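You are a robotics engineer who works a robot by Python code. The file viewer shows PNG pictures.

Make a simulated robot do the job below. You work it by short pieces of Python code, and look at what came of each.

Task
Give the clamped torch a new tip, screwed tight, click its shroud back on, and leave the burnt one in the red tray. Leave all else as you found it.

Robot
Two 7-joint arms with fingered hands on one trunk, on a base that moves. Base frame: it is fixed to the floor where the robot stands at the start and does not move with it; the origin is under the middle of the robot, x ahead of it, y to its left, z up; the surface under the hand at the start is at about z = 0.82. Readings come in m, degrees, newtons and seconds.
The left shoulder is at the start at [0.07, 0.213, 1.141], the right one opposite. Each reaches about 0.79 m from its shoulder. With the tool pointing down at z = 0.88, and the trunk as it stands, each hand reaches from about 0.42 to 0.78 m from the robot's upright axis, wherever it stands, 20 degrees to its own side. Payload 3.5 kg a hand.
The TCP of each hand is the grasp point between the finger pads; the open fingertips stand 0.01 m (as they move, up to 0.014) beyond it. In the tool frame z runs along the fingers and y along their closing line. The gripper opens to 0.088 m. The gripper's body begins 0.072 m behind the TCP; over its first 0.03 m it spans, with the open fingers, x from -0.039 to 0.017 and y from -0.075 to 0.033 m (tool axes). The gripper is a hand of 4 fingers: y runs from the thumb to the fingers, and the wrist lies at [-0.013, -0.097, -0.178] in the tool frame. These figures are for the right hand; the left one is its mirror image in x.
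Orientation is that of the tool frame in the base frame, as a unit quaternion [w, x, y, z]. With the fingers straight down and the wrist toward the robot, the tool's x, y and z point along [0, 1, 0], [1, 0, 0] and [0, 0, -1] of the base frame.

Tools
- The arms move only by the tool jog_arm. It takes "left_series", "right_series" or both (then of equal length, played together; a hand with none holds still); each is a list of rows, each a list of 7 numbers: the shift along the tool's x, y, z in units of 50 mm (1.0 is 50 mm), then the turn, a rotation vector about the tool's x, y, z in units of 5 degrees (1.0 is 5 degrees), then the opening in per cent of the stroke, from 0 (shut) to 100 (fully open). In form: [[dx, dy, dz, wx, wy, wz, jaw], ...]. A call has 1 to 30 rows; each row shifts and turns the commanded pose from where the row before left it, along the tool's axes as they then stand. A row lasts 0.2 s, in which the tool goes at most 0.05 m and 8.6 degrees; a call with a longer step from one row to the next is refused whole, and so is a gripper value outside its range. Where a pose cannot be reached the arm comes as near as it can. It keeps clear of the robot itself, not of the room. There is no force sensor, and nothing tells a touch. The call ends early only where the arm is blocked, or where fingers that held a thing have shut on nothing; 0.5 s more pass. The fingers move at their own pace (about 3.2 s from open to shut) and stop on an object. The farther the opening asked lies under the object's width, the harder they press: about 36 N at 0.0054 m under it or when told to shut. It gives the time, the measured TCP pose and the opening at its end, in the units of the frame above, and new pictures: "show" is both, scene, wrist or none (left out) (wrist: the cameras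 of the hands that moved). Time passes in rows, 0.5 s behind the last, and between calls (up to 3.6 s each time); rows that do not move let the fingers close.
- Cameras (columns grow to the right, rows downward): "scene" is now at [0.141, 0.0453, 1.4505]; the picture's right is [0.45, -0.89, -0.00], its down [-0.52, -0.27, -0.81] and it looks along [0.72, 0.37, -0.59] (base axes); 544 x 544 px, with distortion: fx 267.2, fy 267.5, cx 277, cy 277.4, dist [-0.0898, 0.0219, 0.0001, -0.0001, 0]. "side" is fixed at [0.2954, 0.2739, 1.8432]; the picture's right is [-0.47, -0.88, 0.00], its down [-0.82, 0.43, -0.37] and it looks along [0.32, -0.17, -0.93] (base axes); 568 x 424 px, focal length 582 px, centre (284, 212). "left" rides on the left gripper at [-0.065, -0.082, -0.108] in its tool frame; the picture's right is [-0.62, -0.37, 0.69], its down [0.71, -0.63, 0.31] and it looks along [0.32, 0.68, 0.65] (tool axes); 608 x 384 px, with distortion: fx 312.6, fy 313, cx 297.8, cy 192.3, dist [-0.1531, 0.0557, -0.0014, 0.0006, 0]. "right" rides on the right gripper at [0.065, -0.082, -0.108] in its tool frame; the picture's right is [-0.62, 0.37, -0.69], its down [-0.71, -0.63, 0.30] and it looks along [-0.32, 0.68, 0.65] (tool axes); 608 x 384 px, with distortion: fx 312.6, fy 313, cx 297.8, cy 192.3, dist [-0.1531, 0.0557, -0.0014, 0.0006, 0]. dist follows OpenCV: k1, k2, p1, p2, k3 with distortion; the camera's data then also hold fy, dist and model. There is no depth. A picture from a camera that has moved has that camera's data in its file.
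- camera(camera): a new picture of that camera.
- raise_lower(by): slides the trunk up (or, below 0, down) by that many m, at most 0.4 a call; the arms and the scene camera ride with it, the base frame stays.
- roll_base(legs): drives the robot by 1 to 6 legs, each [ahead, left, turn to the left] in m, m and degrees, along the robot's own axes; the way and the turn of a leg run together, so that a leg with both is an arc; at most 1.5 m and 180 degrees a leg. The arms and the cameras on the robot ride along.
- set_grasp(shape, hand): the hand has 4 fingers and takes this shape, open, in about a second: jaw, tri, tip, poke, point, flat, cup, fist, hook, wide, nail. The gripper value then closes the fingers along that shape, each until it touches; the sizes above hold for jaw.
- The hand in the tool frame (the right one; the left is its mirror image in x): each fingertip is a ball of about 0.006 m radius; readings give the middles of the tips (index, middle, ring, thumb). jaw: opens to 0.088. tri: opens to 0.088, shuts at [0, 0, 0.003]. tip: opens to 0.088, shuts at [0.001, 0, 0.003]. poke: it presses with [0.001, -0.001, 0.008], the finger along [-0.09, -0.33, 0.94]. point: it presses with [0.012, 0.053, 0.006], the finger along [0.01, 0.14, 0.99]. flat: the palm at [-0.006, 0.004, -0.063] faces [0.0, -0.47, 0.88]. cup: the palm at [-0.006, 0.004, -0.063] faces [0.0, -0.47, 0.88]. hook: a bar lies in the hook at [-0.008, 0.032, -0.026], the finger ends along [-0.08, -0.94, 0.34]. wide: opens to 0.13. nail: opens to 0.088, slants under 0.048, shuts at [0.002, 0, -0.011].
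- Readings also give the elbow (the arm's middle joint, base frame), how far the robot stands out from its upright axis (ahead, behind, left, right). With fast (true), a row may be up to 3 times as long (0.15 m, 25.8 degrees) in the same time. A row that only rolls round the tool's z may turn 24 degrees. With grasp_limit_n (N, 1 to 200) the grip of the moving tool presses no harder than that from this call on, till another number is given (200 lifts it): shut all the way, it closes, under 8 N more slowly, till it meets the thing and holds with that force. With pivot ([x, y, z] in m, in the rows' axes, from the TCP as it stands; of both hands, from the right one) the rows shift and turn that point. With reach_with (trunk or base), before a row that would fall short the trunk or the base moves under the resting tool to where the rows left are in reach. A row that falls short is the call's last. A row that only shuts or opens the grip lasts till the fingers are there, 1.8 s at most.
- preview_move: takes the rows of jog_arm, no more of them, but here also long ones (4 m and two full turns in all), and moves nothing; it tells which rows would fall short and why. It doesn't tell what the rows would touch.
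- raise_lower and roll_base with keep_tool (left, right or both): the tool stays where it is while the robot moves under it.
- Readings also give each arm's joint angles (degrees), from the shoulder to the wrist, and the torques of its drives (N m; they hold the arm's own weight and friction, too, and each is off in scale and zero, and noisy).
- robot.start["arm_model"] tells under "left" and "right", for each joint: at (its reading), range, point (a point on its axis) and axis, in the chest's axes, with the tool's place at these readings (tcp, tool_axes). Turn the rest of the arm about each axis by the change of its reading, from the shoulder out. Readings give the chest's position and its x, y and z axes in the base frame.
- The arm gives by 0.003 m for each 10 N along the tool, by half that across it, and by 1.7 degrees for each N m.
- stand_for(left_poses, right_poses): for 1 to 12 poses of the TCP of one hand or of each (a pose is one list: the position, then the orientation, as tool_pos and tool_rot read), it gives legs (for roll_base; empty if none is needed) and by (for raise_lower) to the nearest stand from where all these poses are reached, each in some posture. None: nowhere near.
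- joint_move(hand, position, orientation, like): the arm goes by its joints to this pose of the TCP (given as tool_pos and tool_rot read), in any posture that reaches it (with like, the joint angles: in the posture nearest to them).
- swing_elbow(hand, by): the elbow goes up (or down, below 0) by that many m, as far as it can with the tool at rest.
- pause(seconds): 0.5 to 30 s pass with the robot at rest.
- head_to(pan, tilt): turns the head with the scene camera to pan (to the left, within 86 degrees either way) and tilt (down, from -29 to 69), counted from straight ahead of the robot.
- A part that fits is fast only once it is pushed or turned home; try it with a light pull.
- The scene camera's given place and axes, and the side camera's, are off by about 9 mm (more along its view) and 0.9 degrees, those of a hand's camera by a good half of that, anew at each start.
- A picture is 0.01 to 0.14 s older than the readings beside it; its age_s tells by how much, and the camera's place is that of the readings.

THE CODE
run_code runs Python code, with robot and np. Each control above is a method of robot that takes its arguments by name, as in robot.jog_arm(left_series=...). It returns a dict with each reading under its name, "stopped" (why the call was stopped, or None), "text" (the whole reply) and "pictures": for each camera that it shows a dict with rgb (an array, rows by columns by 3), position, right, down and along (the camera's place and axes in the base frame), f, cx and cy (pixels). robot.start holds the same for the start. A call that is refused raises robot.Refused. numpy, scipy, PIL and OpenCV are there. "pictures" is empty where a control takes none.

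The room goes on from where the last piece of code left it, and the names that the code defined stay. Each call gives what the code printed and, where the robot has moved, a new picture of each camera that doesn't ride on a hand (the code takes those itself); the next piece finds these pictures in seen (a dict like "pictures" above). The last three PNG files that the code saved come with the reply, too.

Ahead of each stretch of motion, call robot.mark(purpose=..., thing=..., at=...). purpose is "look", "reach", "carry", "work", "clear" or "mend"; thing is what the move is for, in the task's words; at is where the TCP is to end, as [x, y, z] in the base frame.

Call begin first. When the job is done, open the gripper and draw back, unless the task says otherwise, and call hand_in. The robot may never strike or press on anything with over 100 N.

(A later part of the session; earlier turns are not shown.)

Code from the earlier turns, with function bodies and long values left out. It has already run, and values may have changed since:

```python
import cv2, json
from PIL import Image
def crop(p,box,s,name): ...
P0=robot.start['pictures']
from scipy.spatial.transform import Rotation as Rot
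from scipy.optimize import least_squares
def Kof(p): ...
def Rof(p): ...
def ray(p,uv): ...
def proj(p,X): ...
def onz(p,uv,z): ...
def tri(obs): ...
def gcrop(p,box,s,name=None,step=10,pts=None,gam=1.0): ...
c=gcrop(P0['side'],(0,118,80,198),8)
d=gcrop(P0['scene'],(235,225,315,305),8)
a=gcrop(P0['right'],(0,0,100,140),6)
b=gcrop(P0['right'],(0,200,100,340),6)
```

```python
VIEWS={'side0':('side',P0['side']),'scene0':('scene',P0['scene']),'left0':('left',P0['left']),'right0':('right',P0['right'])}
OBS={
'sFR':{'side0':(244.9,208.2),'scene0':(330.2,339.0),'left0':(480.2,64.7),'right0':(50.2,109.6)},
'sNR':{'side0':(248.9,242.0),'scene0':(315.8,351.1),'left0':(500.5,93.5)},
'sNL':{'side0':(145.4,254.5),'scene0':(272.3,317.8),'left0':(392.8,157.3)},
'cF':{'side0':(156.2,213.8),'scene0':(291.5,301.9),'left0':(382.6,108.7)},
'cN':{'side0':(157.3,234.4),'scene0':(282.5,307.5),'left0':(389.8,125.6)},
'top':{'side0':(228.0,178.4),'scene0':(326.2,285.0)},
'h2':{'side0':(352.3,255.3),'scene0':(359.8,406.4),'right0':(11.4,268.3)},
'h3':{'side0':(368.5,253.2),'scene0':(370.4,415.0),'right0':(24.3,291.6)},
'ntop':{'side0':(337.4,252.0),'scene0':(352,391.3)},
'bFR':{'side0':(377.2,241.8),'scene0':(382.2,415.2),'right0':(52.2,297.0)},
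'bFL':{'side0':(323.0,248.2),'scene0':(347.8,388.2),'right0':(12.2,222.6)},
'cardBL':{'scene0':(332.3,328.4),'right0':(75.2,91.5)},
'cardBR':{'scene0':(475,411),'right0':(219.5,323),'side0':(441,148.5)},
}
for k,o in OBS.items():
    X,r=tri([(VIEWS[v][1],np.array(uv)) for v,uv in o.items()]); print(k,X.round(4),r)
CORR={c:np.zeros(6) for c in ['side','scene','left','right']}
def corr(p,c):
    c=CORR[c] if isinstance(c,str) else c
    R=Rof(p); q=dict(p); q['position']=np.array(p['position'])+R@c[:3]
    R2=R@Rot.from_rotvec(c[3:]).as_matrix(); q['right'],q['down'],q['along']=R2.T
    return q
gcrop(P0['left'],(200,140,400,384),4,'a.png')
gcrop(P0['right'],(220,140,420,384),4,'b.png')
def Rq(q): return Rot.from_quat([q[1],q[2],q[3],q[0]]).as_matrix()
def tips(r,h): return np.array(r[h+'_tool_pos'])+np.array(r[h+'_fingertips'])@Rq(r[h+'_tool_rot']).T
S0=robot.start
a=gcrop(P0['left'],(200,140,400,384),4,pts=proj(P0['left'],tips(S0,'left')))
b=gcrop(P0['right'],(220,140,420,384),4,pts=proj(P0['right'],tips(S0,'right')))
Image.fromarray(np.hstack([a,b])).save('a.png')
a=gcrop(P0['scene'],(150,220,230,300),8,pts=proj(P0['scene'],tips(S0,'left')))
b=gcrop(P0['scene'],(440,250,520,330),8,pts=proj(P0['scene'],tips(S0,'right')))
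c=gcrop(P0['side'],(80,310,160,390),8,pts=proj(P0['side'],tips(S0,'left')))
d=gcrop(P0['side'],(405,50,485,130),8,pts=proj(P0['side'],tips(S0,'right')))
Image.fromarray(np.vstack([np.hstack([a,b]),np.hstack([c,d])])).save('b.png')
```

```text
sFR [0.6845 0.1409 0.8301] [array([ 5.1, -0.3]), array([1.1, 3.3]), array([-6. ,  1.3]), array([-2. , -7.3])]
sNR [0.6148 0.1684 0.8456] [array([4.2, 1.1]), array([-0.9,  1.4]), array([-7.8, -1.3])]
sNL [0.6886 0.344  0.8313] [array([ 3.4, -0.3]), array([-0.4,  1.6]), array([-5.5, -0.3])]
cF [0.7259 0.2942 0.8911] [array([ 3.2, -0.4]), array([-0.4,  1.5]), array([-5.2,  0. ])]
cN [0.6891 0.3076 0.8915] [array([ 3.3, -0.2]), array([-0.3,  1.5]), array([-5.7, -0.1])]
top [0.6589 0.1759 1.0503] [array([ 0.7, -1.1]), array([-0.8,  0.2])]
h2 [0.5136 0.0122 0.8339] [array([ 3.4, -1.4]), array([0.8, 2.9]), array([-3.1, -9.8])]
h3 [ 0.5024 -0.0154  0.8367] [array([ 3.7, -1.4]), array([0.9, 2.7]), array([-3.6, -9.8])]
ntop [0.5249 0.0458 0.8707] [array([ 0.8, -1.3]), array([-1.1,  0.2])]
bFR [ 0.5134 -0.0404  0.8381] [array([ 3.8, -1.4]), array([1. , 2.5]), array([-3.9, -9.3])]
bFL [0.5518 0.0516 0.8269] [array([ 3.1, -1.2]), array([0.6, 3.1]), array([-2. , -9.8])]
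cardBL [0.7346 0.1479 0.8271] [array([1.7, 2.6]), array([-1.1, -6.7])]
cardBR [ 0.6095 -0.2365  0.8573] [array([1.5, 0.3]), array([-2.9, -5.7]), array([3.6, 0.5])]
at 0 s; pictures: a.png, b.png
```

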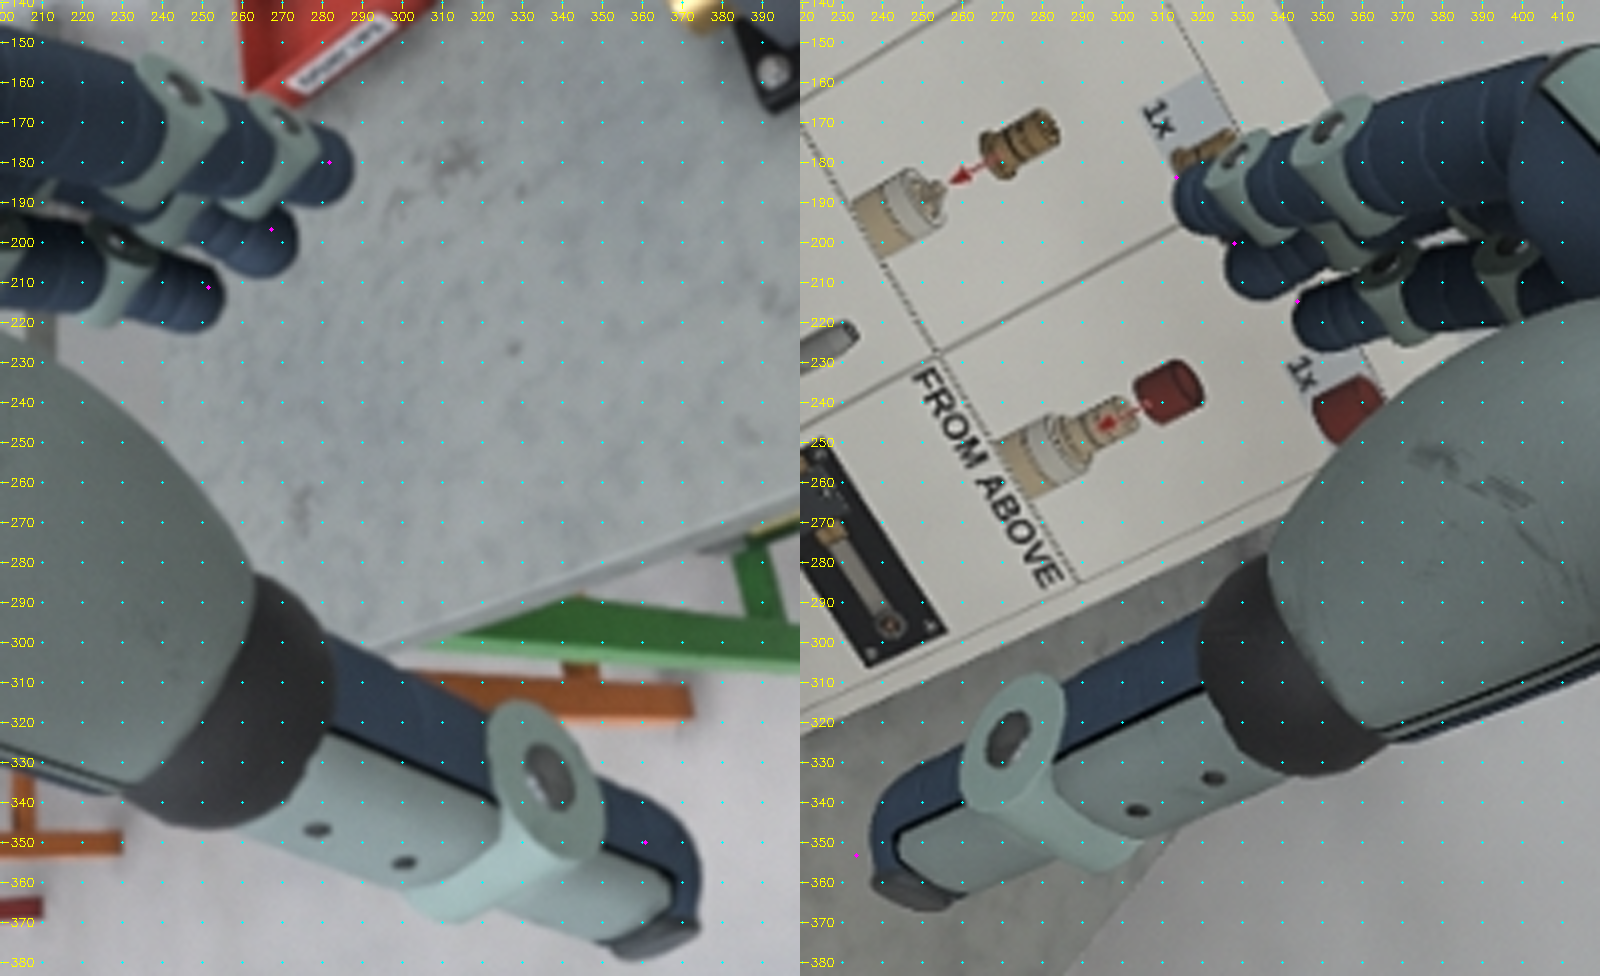

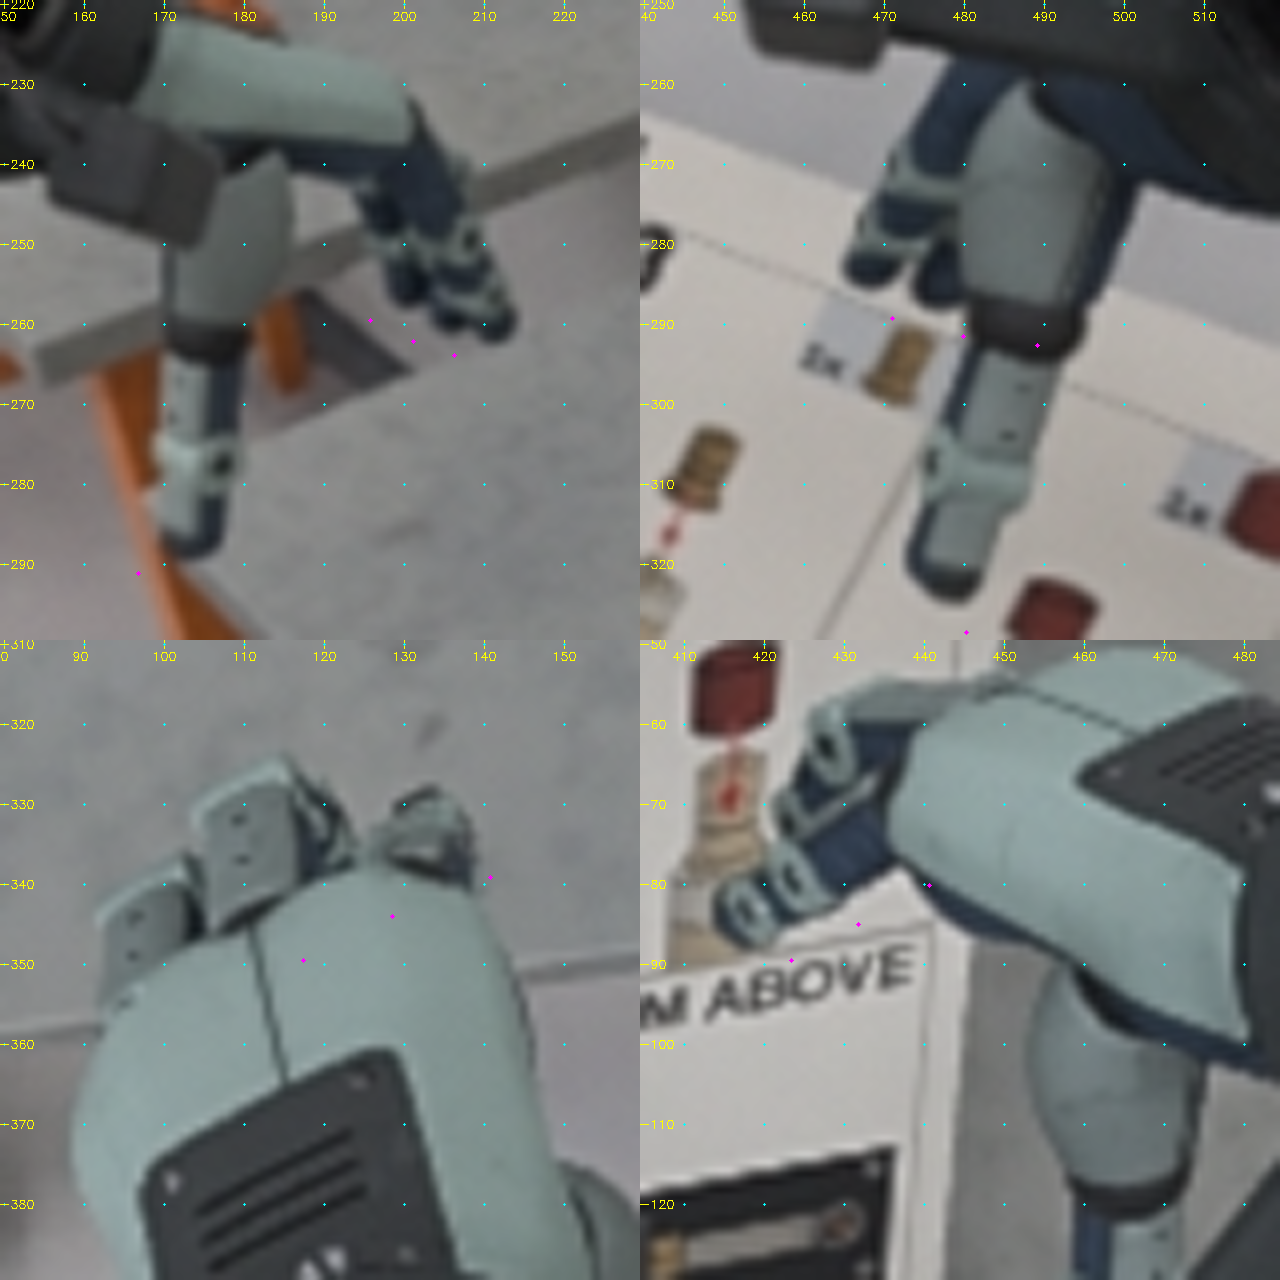

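```python
tl,tr=tips(S0,'left'),tips(S0,'right')
KNOWN=[('left0',tl[0],(278.3,182.0),1),('left0',tl[1],(264.3,199.3),1),('left0',tl[2],(246.5,213.3),1),('left0',tl[3],(359,359),3),
('right0',tr[0],(322,189),1),('right0',tr[1],(335.2,204.8),1),('right0',tr[2],(351.7,217.8),1),('right0',tr[3],(252,348),3),
('scene0',tl[0],(211,259.3),.8),('scene0',tl[1],(206,258),.8),('scene0',tl[2],(200.5,255),.8),('scene0',tl[3],(173.2,285.7),1),
('scene0',tr[0],(468.5,281.5),1),('scene0',tr[1],(477,284.5),1),('scene0',tr[3],(477.5,320),1),('side0',tr[0],(418.5,83.5),1.5)]
OBS['cardBR']={'scene0':(475,411),'right0':(219.5,323),'side0':(441,148.5)}
SIG={'cardBR':1.5}
def bundle(verbose=True):
    global PTS
    cams=['side','scene','left','right']; names=list(OBS)
    x0=np.concatenate([CORR[c] for c in cams]+[tri([(corr(VIEWS[v][1],VIEWS[v][0]),np.array(uv)) for v,uv in OBS[k].items()])[0] for k in names])
    def f(x,lab=False):
        C={c:x[6*i:6*i+6] for i,c in enumerate(cams)}
        V={v:corr(p,C[c]) for v,(c,p) in VIEWS.items()}
        r=[];L=[]
        for c in cams:
            s=1 if c in('side','scene') else .6
            r+=list(C[c]/(s*np.array([.007,.007,.012,.012,.012,.012])))
        for i,k in enumerate(names):
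            X=x[24+3*i:27+3*i]
            for v,uv in OBS[k].items():
                e=proj(V[v],X)-uv; r+=list(e/SIG.get(k,.5)); L.append((k,v,e.round(1)))
        for v,X,uv,s in KNOWN:
            e=proj(V[v],X)-uv; r+=list(e/s); L.append(('K',v,e.round(1)))
        return L if lab else np.array(r)
    s=least_squares(f,x0,loss='soft_l1',f_scale=2,x_scale=.01)
    cov=np.linalg.inv(s.jac.T@s.jac); sd=np.sqrt(np.diag(cov))
    for i,c in enumerate(cams):
        CORR[c]=s.x[6*i:6*i+6]
        if verbose: print(c,(CORR[c][:3]*1e3).round(1),np.degrees(CORR[c][3:]).round(2))
    PTS={k:s.x[24+3*i:27+3*i] for i,k in enumerate(names)}
    if verbose:
        for i,k in enumerate(names): print(k,PTS[k].round(4),(sd[24+3*i:27+3*i]*1e3).round(1))
        print([l for l in f(s.x,True) if np.abs(l[2]).max()>1])
bundle()
```

```text
side [-0.5  2.1  5.4] [-0.4   0.69 -0.12]
scene [ -7.6   8.3 -13.4] [-0.19  0.18  0.21]
left [ 2.1 -2.6  5.1] [-0.51 -0.13  0.25]
right [-4.5 -2.  -9.6] [ 0.28 -0.38  0.13]
sFR [0.6711 0.143  0.8347] [3.4 1.4 4.8]
sNR [0.6086 0.1666 0.8358] [3.  1.4 5. ]
sNL [0.674  0.3406 0.835 ] [4.3 2.3 6.2]
cF [0.7114 0.2919 0.8928] [4.2 1.8 5. ]
cN [0.6754 0.305  0.8933] [3.9 1.8 4.9]
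top [0.6458 0.1722 1.0469] [3.  1.2 3.4]
h2 [0.5007 0.0133 0.8333] [2.2 1.2 4.8]
h3 [ 0.49   -0.0147  0.8335] [2.2 1.3 4.9]
ntop [0.5118 0.0409 0.8634] [2.5 1.3 4.9]
bFR [ 0.5018 -0.0403  0.8323] [2.3 1.5 5.1]
bFL [0.5375 0.0527 0.8306] [2.5 1.2 4.8]
cardBL [0.7231 0.1525 0.8266] [5.3 2.4 7.4]
cardBR [ 0.6076 -0.248   0.8317] [ 5.3  5.9 11.2]
[('K', 'left0', array([-0.1,  1.2])), ('K', 'scene0', array([0. , 1.1]))]
at 0 s; pictures: none, as the robot has not moved
```

```python
def V(v): return corr(VIEWS[v][1],VIEWS[v][0])
def circ(c,r,n=24,ax=(0,0,1)):
    ax=np.array(ax,float);ax/=np.linalg.norm(ax);u=np.cross(ax,[1,0,0] if abs(ax[0])<.9 else [0,1,0]);u/=np.linalg.norm(u);w=np.cross(ax,u)
    t=np.linspace(0,2*np.pi,n,endpoint=False)
    return np.array(c)+r*(np.outer(np.cos(t),u)+np.outer(np.sin(t),w))
T=PTS['top']
M=np.vstack([circ(T,.010),circ(T-[0,0,.02],.0135),circ(T-[0,0,.075],.0135),circ(T-[0,0,.1],.0135)])
a=gcrop(V('side0'),(205,160,265,230),8,pts=proj(V('side0'),M))
b=gcrop(V('scene0'),(295,270,355,340),8,pts=proj(V('scene0'),M))
c=gcrop(V('left0'),(410,0,470,70),8,pts=proj(V('left0'),M))
d=gcrop(V('right0'),(0,0,60,70),8,pts=proj(V('right0'),M))
Image.fromarray(np.vstack([np.hstack([a,b]),np.hstack([c,d])])).save('a.png')
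# tray, card, table edges
for n,o in {'trayFRtop':[('side0',(45,126.5)),('scene0',(293,260.5))],'trayNRtop':[('side0',(45,176)),('scene0',(275,270))],'cardTL':[('side0',(198.5,37)),('scene0',(370.5,240))]}.items():
    print(n,tri([(V(v),np.array(uv)) for v,uv in o]))
for uv in [(253.5,257),(271.5,249),(293,260.5),(275,270)]: print(onz(V('scene0'),uv,.85))
for uv in [(0,369),(567,297),(0,71),(490,20)]: print('edge',onz(V('side0'),uv,.82))
print(tri([(V('side0'),np.array((454,-8))),(V('scene0'),np.array((541,301.5)))]))
```

```text
trayFRtop (array([0.98857903, 0.40818602, 0.85655088]), [array([ 0., -0.]), array([-0.,  0.])])
trayNRtop (array([0.88935414, 0.44209622, 0.85904293]), [array([ 0.2, -0.4]), array([-0.2,  0.1])])
cardTL (array([0.87090339, 0.11155618, 1.08057238]), [array([-0.2,  0.3]), array([ 0.2, -0.1])])
[0.94798102 0.57461537 0.85      ]
[1.04266237 0.53735144 0.85      ]
[0.99812755 0.41216619 0.85      ]
[0.90178764 0.44758278 0.85      ]
edge [0.60756236 0.63726399 0.82      ]
edge [ 0.25813294 -0.29050002  0.82      ]
edge [1.17969116 0.45081344 0.82      ]
edge [ 0.82130019 -0.52042328  0.82      ]
(array([ 0.75884067, -0.29457103,  1.08260075]), [array([-0.4,  0.3]), array([ 0.4, -0. ])])
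at 0 s; pictures: a.png
```

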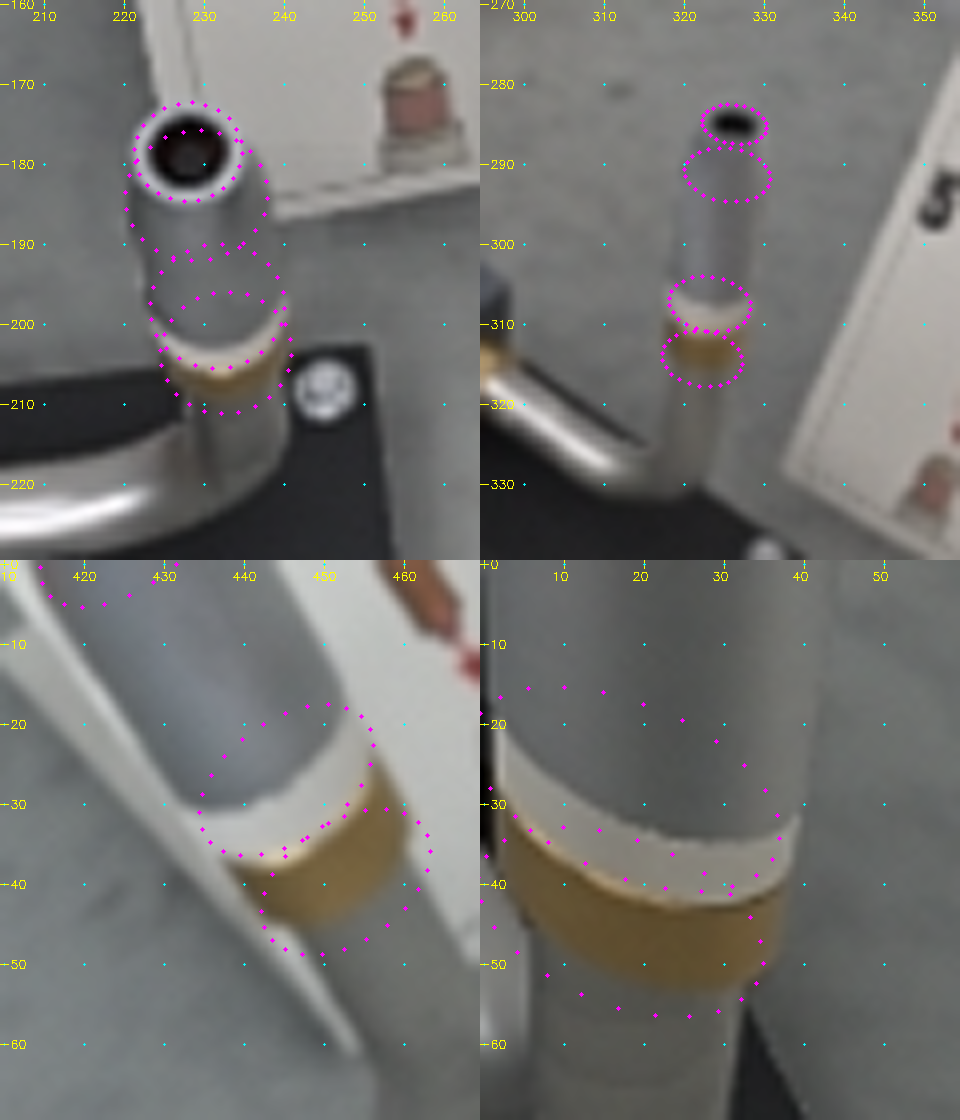

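```python
def qR(R):
    q=Rot.from_matrix(R).as_quat(); return [q[3],q[0],q[1],q[2]]
RD=np.array([[0,1,0],[1,0,0],[0,0,-1.]]).T
def Rz(a): return Rot.from_euler('z',a,degrees=True).as_matrix()
def down(yaw): return Rz(yaw)@RD
def row(p0,R0,p1,R1,jaw):
    return list(R0.T@(np.array(p1)-p0)/.05)+list(np.degrees(Rot.from_matrix(R0.T@R1).as_rotvec())/5)+[jaw]
def rows(p0,R0,seq):
    out=[];p0=np.array(p0)
    for p,R,j in seq:
        out.append([float(x) for x in row(p0,R0,p,R,j)]);p0,R0=np.array(p),R
    return out
pl,Rl=np.array(S0['left_tool_pos']),Rq(S0['left_tool_rot'])
pr,Rr=np.array(S0['right_tool_pos']),Rq(S0['right_tool_rot'])
tp=np.array([.52,0.0,1.03-.12])
r=robot.preview_move(left_series=rows(pl,Rl,[(tp,down(-20*i),50) for i in range(14)]))
print(r)
r=robot.preview_move(left_series=rows(pl,Rl,[(tp,down(20*i),50) for i in range(14)]))
print(r['text'])
TR=np.array([.965,.488,.86])
print(robot.stand_for(left_poses=[list(TR)+qR(down(20)),[.646,.172,1.03]+qR(down(40)),[.646,.172,1.03]+qR(down(-140)),[.512,.041,.855]+qR(down(-60))],right_poses=[[.646,.172,1.01]+qR(down(30)),[.646,.172,1.11]+qR(down(30))])['text'])
```

```text
{'stopped': None, 'text': 'left hand would fall short: row 11, 12, 13, 14 (row 11: joint 6 at its end (1 is at the shoulder); short by 0.001 m and 17.0 degrees; no clear posture reaches the last pose from here; it does with the base 0.0 m ahead and -0.2 to the left; it does with the tool turned by [-30.0, -5.0, 0.0] degrees about the base axes; with reach_with the robot looks for a place from which the rows are in reach)\nleft fingertips at the last pose, as now bent (base frame): [[0.516, 0.048, 0.909], [0.502, 0.047, 0.908], [0.488, 0.044, 0.911], [0.528, -0.05, 0.91]]', 'left hand would fall short': 'row 11, 12, 13, 14 (row 11: joint 6 at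 its end (1 is at the shoulder); short by 0.001 m and 17.0 degrees; no clear posture reaches the last pose from here; it does with the base 0.0 m ahead and -0.2 to the left; it does with the tool turned by [-30.0, -5.0, 0.0] degrees about the base axes; with reach_with the robot looks for a place from which the rows are in reach)', 'left fingertips at the last pose, as now bent (base frame)': [[0.516, 0.048, 0.909], [0.502, 0.047, 0.908], [0.488, 0.044, 0.911], [0.528, -0.05, 0.91]], 'pictures': {}}
left hand would fall short: row 4, 5, 6, 7, 8, 9, 10, 11, 12, 13 (row 4: the arm would meet the robot's body; short by 0.0 m and 16.0 degrees; another posture of the arm reaches the last pose; with reach_with the robot looks for a place from which the rows are in reach)
left fingertips at the last pose, as now bent (base frame): [[0.506, -0.048, 0.909], [0.52, -0.052, 0.908], [0.534, -0.054, 0.911], [0.528, 0.048, 0.91]]
legs: [[0.3, 0.3, 0.0], [0.0, 0.0, -30.0]]
by: 0.0
at 0 s; pictures: scene, side
```

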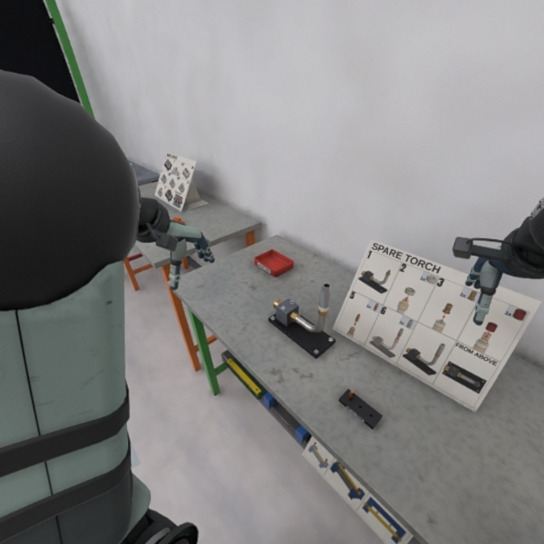

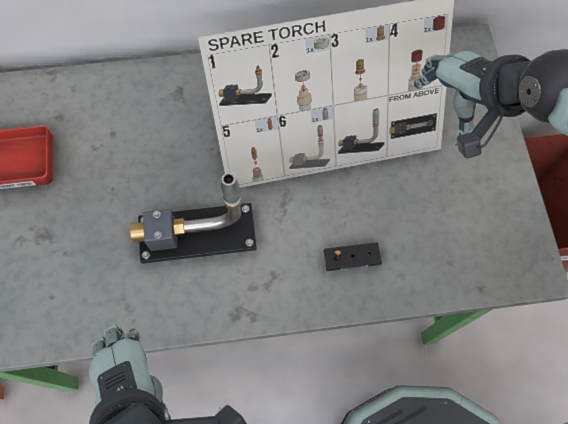

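```python
import re
for z in (.1,.2,.3,.4): print(z,[onz(V('side0'),uv,z).round(3)[:2] for uv in [(345,420),(385,390),(445,387),(500,415)]])
def short(hand,seq,r0=None):
    r0=r0 or S0
    r=robot.preview_move(**{hand+'_series':rows(r0[hand+'_tool_pos'],Rq(r0[hand+'_tool_rot']),seq)})
    s=r.get(hand+' hand would fall short')
    if not s or not str(s).startswith('row'): return None,r['text'][:60]
    return int(re.findall(r'\d+',s)[0]),s[s.find('('):][:110]
HD=-20.6
U=Rz(HD)
def rel(X,b,hd,dz): return Rz(-hd)@(np.array(X)-b)-[0,0,dz]
for (bu,bv,hd,dz) in [(0.03,.35,HD,.12),(.03,.42,HD,.12),(.03,.42,HD,.06),(.03,.42,HD,0),(.03,.48,HD,.12),(.03,.45,-30,.12)]:
    b=U@[bu,bv,0]
    t=rel([.646,.172,1.03],b,hd,dz);n=rel([.512,.041,.853],b,hd,dz);y=rel([.95,.475,.85],b,hd,dz)
    print('==',bu,bv,hd,dz,t.round(2),n.round(2),y.round(2))
    print(' cw',short('left',[(t,down(-15*i),50) for i in range(20)]))
    print(' ccw',short('left',[(t,down(15*i),50) for i in range(10)]))
    print(' new',[short('left',[(n,down(a),50)])[0] for a in (0,-30,-60)])
    print(' tray',short('left',[(y,down(20),50)]),short('left',[(y,down(20)@Rot.from_euler('x',-25,degrees=True).as_matrix(),50)]))
    print(' right',[short('right',[(t,down(a),50),(t+[0,0,.1],down(a),50)])[0] for a in (0,30,60,90)])
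```

```text
0.1 [array([0.243, 0.085]), array([ 0.259, -0.057]), array([ 0.186, -0.214]), array([ 0.049, -0.31 ])]
0.2 [array([0.246, 0.096]), array([ 0.261, -0.038]), array([ 0.192, -0.186]), array([ 0.063, -0.277])]
0.3 [array([0.249, 0.106]), array([ 0.264, -0.019]), array([ 0.198, -0.158]), array([ 0.077, -0.243])]
0.4 [array([0.252, 0.117]), array([ 0.266, -0.   ]), array([ 0.205, -0.13 ]), array([ 0.091, -0.209])]
== 0.03 0.35 -20.6 0.12 [0.51 0.04 0.91] [ 0.43 -0.13  0.73] [0.69 0.43 0.73]
 cw (19, '(row 19: joint 2, 6 at its end (1 is at the shoulder); short by 0.002 m and 15.0 degrees; no clear posture rea')
 ccw (6, "(row 6: the arm would meet the robot's body; short by 0.0 m and 11.0 degrees; another posture of the arm reach")
 new [1, None, None]
 tray (1, '(row 1: the arm is stretched; short by 0.019 m and 1.0 degrees; the last pose is in reach with the trunk moved') (None, 'every row is in reach\nleft fingertips at the last pose, as n')
 right [None, None, None, None]
== 0.03 0.42 -20.6 0.12 [ 0.51 -0.03  0.91] [ 0.43 -0.2   0.73] [0.69 0.36 0.73]
 cw (1, "(row 1: the arm would meet the robot's body; short by 0.392 m and 0.0 degrees; no clear posture reaches the la")
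 ccw (1, "(row 1: the arm would meet the robot's body; short by 0.392 m and 0.0 degrees; no clear posture reaches the la")
 new [1, 1, None]
 tray (None, 'every row is in reach\nleft fingertips at the last pose, as n') (None, 'every row is in reach\nleft fingertips at the last pose, as n')
 right [None, None, None, None]
== 0.03 0.42 -20.6 0.06 [ 0.51 -0.03  0.97] [ 0.43 -0.2   0.79] [0.69 0.36 0.79]
 cw (1, "(row 1: the arm would meet the robot's body; short by 0.369 m and 0.0 degrees; no clear posture reaches the la")
 ccw (1, "(row 1: the arm would meet the robot's body; short by 0.369 m and 0.0 degrees; no clear posture reaches the la")
 new [1, 1, None]
 tray (None, 'every row is in reach\nleft fingertips at the last pose, as n') (None, 'every row is in reach\nleft fingertips at the last pose, as n')
 right [None, None, None, None]
== 0.03 0.42 -20.6 0 [ 0.51 -0.03  1.03] [ 0.43 -0.2   0.85] [0.69 0.36 0.85]
 cw (1, "(row 1: the arm would meet the robot's body; short by 0.35 m and 0.0 degrees; no clear posture reaches the las")
 ccw (1, "(row 1: the arm would meet the robot's body; short by 0.35 m and 0.0 degrees; no clear posture reaches the las")
 new [1, 1, 1]
 tray (None, 'every row is in reach\nleft fingertips at the last pose, as n') (None, 'every row is in reach\nleft fingertips at the last pose, as n')
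 right [None, None, None, None]
== 0.03 0.48 -20.6 0.12 [ 0.51 -0.09  0.91] [ 0.43 -0.26  0.73] [0.69 0.3  0.73]
 cw (1, "(row 1: the arm would meet the robot's body; short by 0.441 m and 0.0 degrees; no clear posture reaches the la")
 ccw (1, "(row 1: the arm would meet the robot's body; short by 0.441 m and 0.0 degrees; no clear posture reaches the la")
 new [1, 1, 1]
 tray (None, 'every row is in reach\nleft fingertips at the last pose, as n') (None, 'every row is in reach\nleft fingertips at the last pose, as n')
 right [None, None, None, None]
== 0.03 0.45 -30 0.12 [0.52 0.02 0.91] [ 0.47 -0.16  0.73] [0.63 0.44 0.73]
 cw (1, "(row 1: the arm would meet the robot's body; short by 0.075 m and 0.0 degrees; no clear posture reaches the la")
 ccw (1, "(row 1: the arm would meet the robot's body; short by 0.075 m and 0.0 degrees; another posture of the arm reac")
 new [1, None, None]
 tray (None, 'every row is in reach\nleft fingertips at the last pose, as n') (None, 'every row is in reach\nleft fingertips at the last pose, as n')
 right [None, None, None, None]
at 0 s; pictures: scene, side
```

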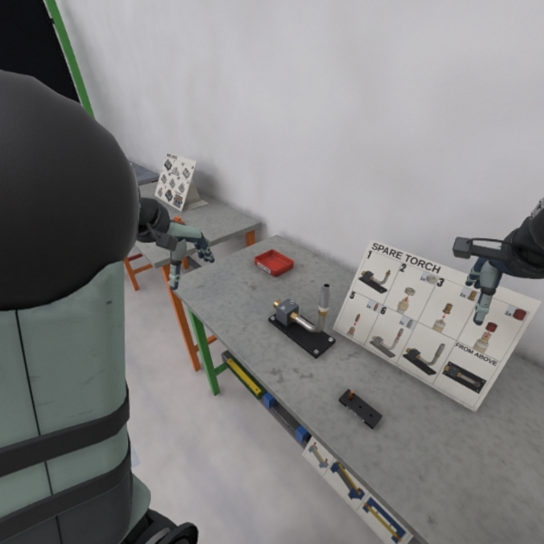

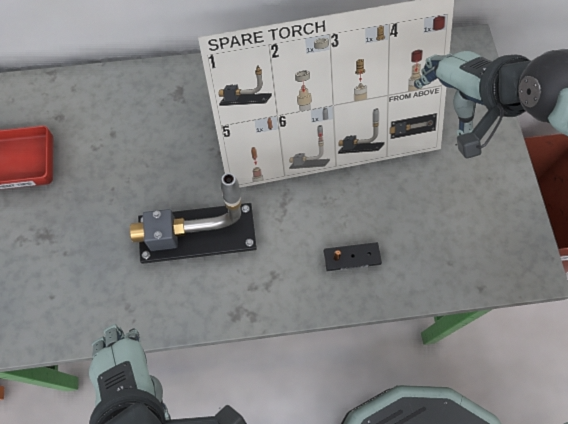

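```python
def short2(seqL,park,r0=None):
    r0=r0 or S0
    pL,RL=r0['left_tool_pos'],Rq(r0['left_tool_rot'])
    seqL=[(np.array(pL),RL,50)]+seqL
    r=robot.preview_move(left_series=rows(pL,RL,seqL),right_series=rows(r0['right_tool_pos'],Rq(r0['right_tool_rot']),[park]*len(seqL)))
    return [(k[:5],str(v)[:12],str(v)[str(v).find('('):][:70]) for k,v in r.items() if 'short' in k]
for (bu,bv,hd,dz) in [(0.03,.35,HD,.12),(.03,.35,HD,.08),(.03,.35,HD,.04),(.03,.35,HD,0),(.03,.39,HD,.08)]:
    b=U@[bu,bv,0]
    t=rel([.646,.172,1.03],b,hd,dz);n=rel([.512,.041,.853],b,hd,dz);y=rel([.95,.475,.86],b,hd,dz)
    park=(np.array([.47,-.33,1.05-dz]),down(80),50)
    print('==',bu,bv,hd,dz,t.round(2),n.round(2),y.round(2))
    print(' cw',short2([(t,down(-15*i),50) for i in range(22)],park))
    print(' ccw',short2([(t,down(15*i),50) for i in range(12)],park))
    print(' new',[short2([(n+[0,0,.2],down(a),50),(n,down(a),50)],park) for a in (0,-30,-60,-90)])
    print(' tray',short2([(y,down(20),50)],park))
```

```text
== 0.03 0.35 -20.6 0.12 [0.51 0.04 0.91] [ 0.43 -0.13  0.73] [0.69 0.43 0.74]
 cw [('left ', 'row 2, 20, 2', "(row 2: the arm would meet the robot's body; short by 0.325 m and 0.0 ")]
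 ccw [('left ', 'row 2, 7, 8,', "(row 2: the arm would meet the robot's body; short by 0.325 m and 0.0 ")]
 new [[('left ', 'row 2, 3 (ro', "(row 2: the arm would meet the robot's body; short by 0.475 m and 0.0 ")], [('left ', 'row 2, 3 (ro', "(row 2: the arm would meet the robot's body; short by 0.453 m and 25.0")], [('left ', 'row 2, 3 (ro', "(row 2: the arm would meet the robot's body; short by 0.419 m and 45.0")], []]
 tray [('left ', 'row 2 (row 2', '(row 2: the arm is stretched; short by 0.012 m and 0.0 degrees; the la')]
== 0.03 0.35 -20.6 0.08 [0.51 0.04 0.95] [ 0.43 -0.13  0.77] [0.69 0.43 0.78]
 cw [('left ', 'row 19, 20, ', "(row 19: the arm would meet the robot's body; short by 0.0 m and 4.0 d")]
 ccw [('left ', 'row 7, 8, 9,', "(row 7: the arm would meet the robot's body; short by 0.0 m and 15.0 d")]
 new [[('left ', 'row 2, 3 (ro', "(row 2: the arm would meet the robot's body; short by 0.468 m and 0.0 ")], [('left ', 'row 2, 3 (ro', "(row 2: the arm would meet the robot's body; short by 0.451 m and 25.0")], [('left ', 'row 2, 3 (ro', "(row 2: the arm would meet the robot's body; short by 0.411 m and 46.0")], []]
 tray []
== 0.03 0.35 -20.6 0.04 [0.51 0.04 0.99] [ 0.43 -0.13  0.81] [0.69 0.43 0.82]
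 cw [('left ', 'row 2, 3, 12', "(row 2: the arm would meet the robot's body; short by 0.257 m and 0.0 ")]
 ccw [('left ', 'row 2, 3, 4,', "(row 2: the arm would meet the robot's body; short by 0.257 m and 0.0 ")]
 new [[('left ', 'row 2, 3 (ro', "(row 2: the arm would meet the robot's body; short by 0.457 m and 0.0 ")], [('left ', 'row 2, 3 (ro', "(row 2: the arm would meet the robot's body; short by 0.44 m and 25.0 ")], [('left ', 'row 2, 3 (ro', "(row 2: the arm would meet the robot's body; short by 0.412 m and 47.0")], []]
 tray []
== 0.03 0.35 -20.6 0 [0.51 0.04 1.03] [ 0.43 -0.13  0.85] [0.69 0.43 0.86]
 cw [('left ', 'row 2, 3, 4,', "(row 2: the arm would meet the robot's body; short by 0.281 m and 0.0 ")]
 ccw [('left ', 'row 2, 3, 4,', "(row 2: the arm would meet the robot's body; short by 0.281 m and 0.0 ")]
 new [[('left ', 'row 2, 3 (ro', "(row 2: the arm would meet the robot's body; short by 0.448 m and 0.0 ")], [('left ', 'row 2, 3 (ro', "(row 2: the arm would meet the robot's body; short by 0.448 m and 26.0")], [('left ', 'row 2, 3 (ro', "(row 2: the arm would meet the robot's body; short by 0.412 m and 48.0")], [('left ', 'row 2, 3 (ro', "(row 2: the arm would meet the robot's body; short by 0.347 m and 60.0")]]
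 tray []
== 0.03 0.39 -20.6 0.08 [ 0.51 -0.    0.95] [ 0.43 -0.17  0.77] [0.69 0.39 0.78]
 cw [('left ', 'row 2, 3, 16', "(row 2: the arm would meet the robot's body; short by 0.321 m and 0.0 ")]
 ccw [('left ', 'row 2, 3, 4,', "(row 2: the arm would meet the robot's body; short by 0.321 m and 0.0 ")]
 new [[('left ', 'row 2, 3 (ro', "(row 2: the arm would meet the robot's body; short by 0.507 m and 0.0 ")], [('left ', 'row 2, 3 (ro', "(row 2: the arm would meet the robot's body; short by 0.49 m and 25.0 ")], [('left ', 'row 2, 3 (ro', "(row 2: the arm would meet the robot's body; short by 0.481 m and 50.0")], [('left ', 'row 2, 3 (ro', "(row 2: the arm would meet the robot's body; short by 0.384 m and 60.0")]]
 tray []
at 0 s; pictures: scene, side
```

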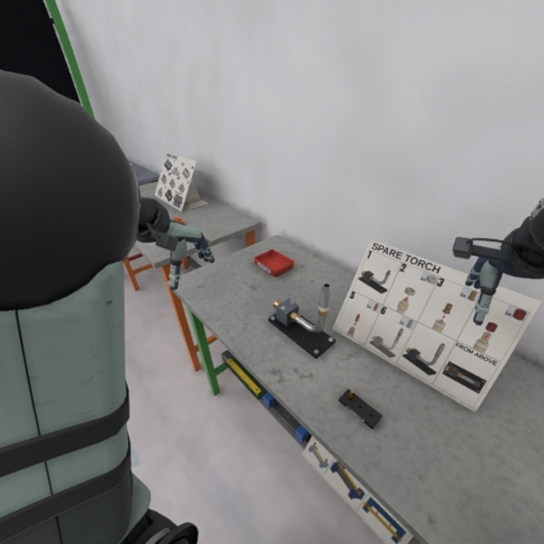

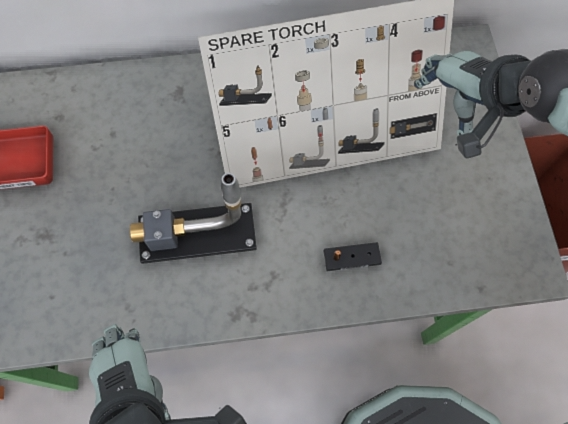

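```python
AM=robot.start['arm_model']
def fk(h,q,full=False):
    m=AM[h];R=np.eye(3);t=np.zeros(3);pts=[];axs=[]
    for i in range(7):
        a=np.array(m['axis'][i]);a=a/np.linalg.norm(a);p=np.array(m['point'][i])
        pts.append(R@p+t);axs.append(R@a)
        Ri=Rot.from_rotvec(a*np.radians(q[i]-m['at'][i])).as_matrix()
        t=R@(p-Ri@p)+t;R=R@Ri
    P=R@np.array(m['tcp'])+t;Rt=R@np.array(m['tool_axes']).T
    return (P,Rt,np.array(pts),np.array(axs)) if full else (P,Rt)
def swivel(h,q):
    P,Rt,pts,_=fk(h,q,True);s,e,w=pts[1],pts[3],pts[4]
    n=(w-s)/np.linalg.norm(w-s);up=np.array([0,0,1.])-n*n[2];up/=np.linalg.norm(up);o=np.cross(up,n)*(1 if h=='left' else -1)
    return np.degrees(np.arctan2((e-s)@o,(e-s)@up))
def ik(h,p,R,q0,sw):
    lo,hi=np.array(AM[h]['range']).T
    def f(q):
        P,Rt=fk(h,q);return np.concatenate([(P-p)*1000,np.degrees(Rot.from_matrix(R.T@Rt).as_rotvec())*3,[(swivel(h,q)-sw)*.3]])
    s=least_squares(f,np.clip(q0,lo+.1,hi-.1),bounds=(lo,hi),max_nfev=40);return s.x,np.abs(s.fun[:6]).max()
print(swivel('left',S0['left_joint angles']),swivel('right',S0['right_joint angles']))
for dz in (0,.08):
  for sw in (20,45,70,100):
    q=np.array(S0['left_joint angles']);print('dz',dz,'sw',sw)
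    t=np.array([.51,.04,1.03-dz-1.14])
    for yaw in (0,45,0,-45,-90,-135,-180,-225):
        q,e=ik('left',t,down(yaw),q,sw);print('  ',yaw,q.round(0),round(e,1),round(swivel('left',q)),fk('left',q,True)[2][3].round(2))
```

```text
-26.44432061883846 34.1320928717284
dz 0 sw 20
   0 [149.  -0.  39. 108.  36.  -8.  12.] 0.0 20 [0.24 0.19 0.24]
   45 [140. -14.  47.  88.  69. -27.  41.] 0.0 20 [0.26 0.12 0.2 ]
   0 [149.  -0.  39. 108.  36.  -8.  12.] 0.0 20 [0.24 0.19 0.24]
   -45 [148.   8.  24. 106.  -0. -15. -33.] 0.0 20 [0.24 0.24 0.24]
   -90 [137.   9.  19.  86. -25. -46. -63.] 0.0 20 [0.29 0.25 0.2 ]
   -135 [117.   6.  30.  54. -42. -86. -78.] 0.4 29 [0.34 0.23 0.11]
   -180 [ 114.  -10.   26.   38.  -12. -113. -142.] 0.0 20 [0.34 0.15 0.1 ]
   -225 [ 118.  -20.   11.   40.  -34. -115. -167.] 1.2 1 [0.32 0.11 0.1 ]
dz 0 sw 45
   0 [136.  11.  59. 106.  59.  -1.   2.] 0.0 45 [0.28 0.24 0.2 ]
   45 [132.  -9.  59.  84.  84. -17.  35.] 0.3 37 [0.29 0.14 0.18]
   0 [136.  11.  59. 106.  59.  -1.   2.] 0.0 45 [0.28 0.24 0.2 ]
   -45 [138.  22.  45. 105.  25. -13. -45.] 0.0 45 [0.27 0.3  0.2 ]
   -90 [130.  20.  43.  87.  11. -47. -84.] 0.0 45 [0.3  0.3  0.17]
   -135 [ 120.    2.   44.   55.   40.  -86. -146.] 0.2 39 [0.33 0.2  0.13]
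   -180 [ 111.   -7.   31.   36.  -25. -115. -127.] 1.0 27 [0.35 0.16 0.08]
   -225 [ 118.  -19.   12.   40.  -36. -115. -164.] 2.4 2 [0.33 0.11 0.11]
dz 0 sw 70
   0 [120.  17.  81. 102.  80.   9.  -5.] 0.0 70 [0.32 0.27 0.14]
   45 [132.  -9.  59.  84.  84. -17.  35.] 1.1 38 [0.29 0.14 0.18]
   0 [120.  17.  81. 102.  80.   9.  -5.] 0.0 70 [0.32 0.27 0.14]
   -45 [122.  30.  71. 103.  49.  -7. -55.] 0.0 70 [0.3  0.34 0.14]
   -90 [ 117.   26.   70.   83.   46.  -42. -104.] 0.0 70 [0.32 0.32 0.12]
   -135 [ 120.    3.   45.   55.   42.  -85. -148.] 1.3 40 [0.33 0.21 0.13]
   -180 [ 111.   -6.   33.   36.  -28. -115. -123.] 1.8 28 [0.35 0.16 0.08]
   -225 [ 118.  -18.   12.   40.  -38. -115. -162.] 3.6 3 [0.33 0.11 0.11]
dz 0 sw 100
   0 [116.  17.  85. 101.  84.  12.  -6.] 1.0 75 [0.33 0.27 0.13]
   45 [131.  -8.  59.  84.  84. -16.  35.] 2.0 38 [0.29 0.15 0.18]
   0 [116.  17.  85. 101.  84.  12.  -6.] 1.0 75 [0.33 0.27 0.13]
   -45 [ 99.  31. 105.  99.  75.   4. -65.] 0.0 100 [0.33 0.34 0.05]
   -90 [ 100.   24.  103.   74.   78.  -26. -122.] 0.0 100 [0.34 0.31 0.06]
   -135 [ 120.    3.   46.   55.   45.  -84. -150.] 2.7 41 [0.33 0.21 0.13]
   -180 [ 110.   -6.   34.   37.  -31. -115. -120.] 2.8 30 [0.35 0.17 0.08]
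   -225 [ 118.  -18.   13.   41.  -40. -115. -160.] 4.8 4 [0.33 0.12 0.11]
dz 0.08 sw 20
   0 [139.  -4.  36. 110.  34.   4.  15.] 0.0 20 [0.28 0.18 0.21]
   45 [132. -18.  42.  91.  63. -19.  50.] 0.0 20 [0.29 0.1  0.17]
   0 [139.  -4.  36. 110.  34.   4.  15.] 0.0 20 [0.28 0.18 0.21]
   -45 [138.   7.  23. 107.  -2.  -3. -37.] 0.0 20 [0.28 0.24 0.2 ]
   -90 [128.   9.  19.  88. -21. -37. -71.] 0.0 20 [0.31 0.25 0.16]
   -135 [111.   2.  21.  55. -46. -77. -82.] 0.0 20 [0.35 0.21 0.08]
   -180 [ 105.   -9.   23.   37.  -27. -106. -130.] 0.0 20 [0.35 0.15 0.05]
   -225 [ 104.  -19.   10.   32.  -50. -115. -150.] 0.5 6 [0.34 0.11 0.04]
dz 0.08 sw 45
   0 [127.   9.  54. 108.  55.  10.   6.] 0.0 45 [0.31 0.23 0.16]
   45 [120.  -9.  59.  85.  84.  -6.  41.] 0.0 45 [0.32 0.14 0.13]
   0 [127.   9.  54. 108.  55.  10.   6.] 0.0 45 [0.31 0.23 0.16]
   -45 [128.  21.  43. 107.  21.  -2. -48.] 0.0 45 [0.3  0.3  0.16]
   -90 [121.  20.  42.  88.  11. -38. -89.] 0.0 45 [0.32 0.3  0.13]
   -135 [ 110.    1.   48.   52.   53.  -77. -160.] 0.0 45 [0.35 0.2  0.08]
   -180 [  98.   -8.   31.   27.  -42. -115. -113.] 0.5 30 [0.36 0.16 0.02]
   -225 [ 104.  -18.   11.   32.  -51. -115. -149.] 1.4 6 [0.34 0.11 0.04]
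dz 0.08 sw 70
   0 [111.  16.  75. 105.  75.  20.  -2.] 0.0 70 [0.34 0.27 0.1 ]
   45 [120.  -8.  59.  86.  84.  -6.  41.] 0.7 45 [0.32 0.14 0.13]
   0 [111.  16.  75. 105.  75.  20.  -2.] 0.0 70 [0.34 0.27 0.1 ]
   -45 [112.  31.  68. 105.  43.   3. -59.] 0.0 70 [0.32 0.34 0.09]
   -90 [ 108.   27.   68.   85.   41.  -34. -107.] 0.0 70 [0.33 0.32 0.08]
   -135 [ 108.    1.   51.   49.   62.  -76. -168.] 1.6 48 [0.35 0.19 0.08]
   -180 [  98.   -8.   32.   28.  -44. -115. -111.] 1.2 31 [0.36 0.16 0.02]
   -225 [ 104.  -18.   11.   32.  -52. -115. -148.] 2.2 7 [0.34 0.11 0.04]
dz 0.08 sw 100
   0 [102.  18.  86. 103.  84.  25.  -5.] 0.8 82 [0.35 0.28 0.06]
   45 [119.  -8.  60.  86.  84.  -5.  41.] 1.5 46 [0.33 0.15 0.13]
   0 [102.  18.  86. 103.  84.  25.  -5.] 0.8 82 [0.35 0.28 0.06]
   -45 [ 88.  33. 103. 102.  68.  13. -70.] 0.0 100 [ 0.33  0.35 -0.  ]
   -90 [  90.   26.  102.   78.   72.  -20. -123.] 0.0 100 [0.34 0.32 0.01]
   -135 [ 108.    1.   55.   48.   68.  -73. -172.] 4.0 52 [0.35 0.2  0.07]
   -180 [  98.   -7.   33.   28.  -45. -115. -110.] 2.1 31 [0.36 0.16 0.02]
   -225 [ 104.  -18.   12.   32.  -53. -115. -146.] 3.1 7 [0.34 0.12 0.04]
at 0 s; pictures: none, as the robot has not moved
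```

```python
b=U@[.03,.35,0]
v=Rz(10.3)@b/0.9946
robot.mark(purpose='reach',thing='shroud of the clamped torch',at=list(b+U@pr))
r=robot.roll_base(legs=[[float(v[0]),float(v[1]),HD]])
print(r['text'])
r=robot.head_to(pan=3,tilt=46)
print(r['text']); S=r
P1={c:robot.camera(camera=c)['pictures'][c] for c in ('left','right','scene','side')}
crop(P1['left'],(0,0,608,384),2,'a.png');crop(P1['right'],(0,0,608,384),2,'b.png')
```

```text
t: 2.5
left_tool_pos: [0.6723, 0.5126, 1.169]
left_tool_rot: [0.0, 0.82, 0.572, -0.001]
left_opening: 0.0877
left_shape: jaw
left_fingertips: [[-0.0051, 0.0487, 0.0018], [0.0097, 0.0504, 0.0028], [0.0227, 0.0499, 0.0001], [0.0004, -0.0509, 0.0015]]
left_joint angles: [164.4, -11.0, -62.4, 111.2, -58.6, -27.4, -8.8]
left_joint torques: [6.19, -1.99, -1.91, -5.19, 0.11, 0.55, -0.08]
left_elbow: [0.3633, 0.4243, 1.4187]
right_tool_pos: [0.6269, 0.0272, 1.1816]
right_tool_rot: [-0.001, 0.821, 0.572, 0.0]
right_opening: 0.0876
right_shape: jaw
right_fingertips: [[0.0048, 0.0493, 0.0019], [-0.0094, 0.0502, 0.0024], [-0.0226, 0.05, -0.0002], [0.0003, -0.0504, 0.0012]]
right_joint angles: [154.1, 12.0, 46.8, 88.0, 53.7, -27.6, -15.2]
right_joint torques: [11.48, 2.98, 4.12, -4.94, -0.12, 0.39, 0.07]
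right_elbow: [0.2644, -0.0018, 1.4001]
trunk travel left (down, up): [-0.704, 0.136]
robot x, y, heading: [0.1514, 0.3091, -20.5]
stands out: [0.609, 0.265, 0.425, 0.327]
chest position: [0.1524, 0.3085, 1.1405]
chest axes: [[0.938, -0.3467, -0.0021], [0.3467, 0.938, 0.0011], [0.0016, -0.0017, 1.0]]
head pan, tilt: [27.0, 35.7]
t: 3.8
left_tool_pos: [0.6737, 0.5139, 1.1683]
left_tool_rot: [0.0, 0.82, 0.572, -0.002]
left_opening: 0.0877
left_shape: jaw
left_fingertips: [[-0.0051, 0.0487, 0.0018], [0.0097, 0.0504, 0.0028], [0.0227, 0.0499, 0.0001], [0.0004, -0.0509, 0.0015]]
left_joint angles: [164.3, -11.0, -62.4, 111.1, -58.6, -27.3, -8.7]
left_joint torques: [6.57, -2.57, -1.76, -4.99, -0.04, 0.46, -0.04]
left_elbow: [0.367, 0.424, 1.4181]
right_tool_pos: [0.6285, 0.0295, 1.1823]
right_tool_rot: [0.0, 0.821, 0.572, -0.001]
right_opening: 0.0876
right_shape: jaw
right_fingertips: [[0.0048, 0.0493, 0.0019], [-0.0094, 0.0502, 0.0024], [-0.0226, 0.05, -0.0002], [0.0003, -0.0504, 0.0012]]
right_joint angles: [154.1, 11.9, 46.9, 88.0, 53.7, -27.6, -15.2]
right_joint torques: [12.1, 3.63, 3.61, -4.71, -0.15, 0.51, -0.01]
right_elbow: [0.2671, -0.002, 1.3951]
trunk travel left (down, up): [-0.704, 0.136]
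robot x, y, heading: [0.1515, 0.3092, -20.5]
stands out: [0.61, 0.265, 0.427, 0.325]
chest position: [0.1535, 0.3091, 1.1409]
chest axes: [[0.938, -0.3466, -0.0025], [0.3466, 0.938, -0.0005], [0.0025, -0.0004, 1.0]]
head pan, tilt: [2.9, 46.0]
at 4 s; pictures: scene, side, a.png, b.png
```

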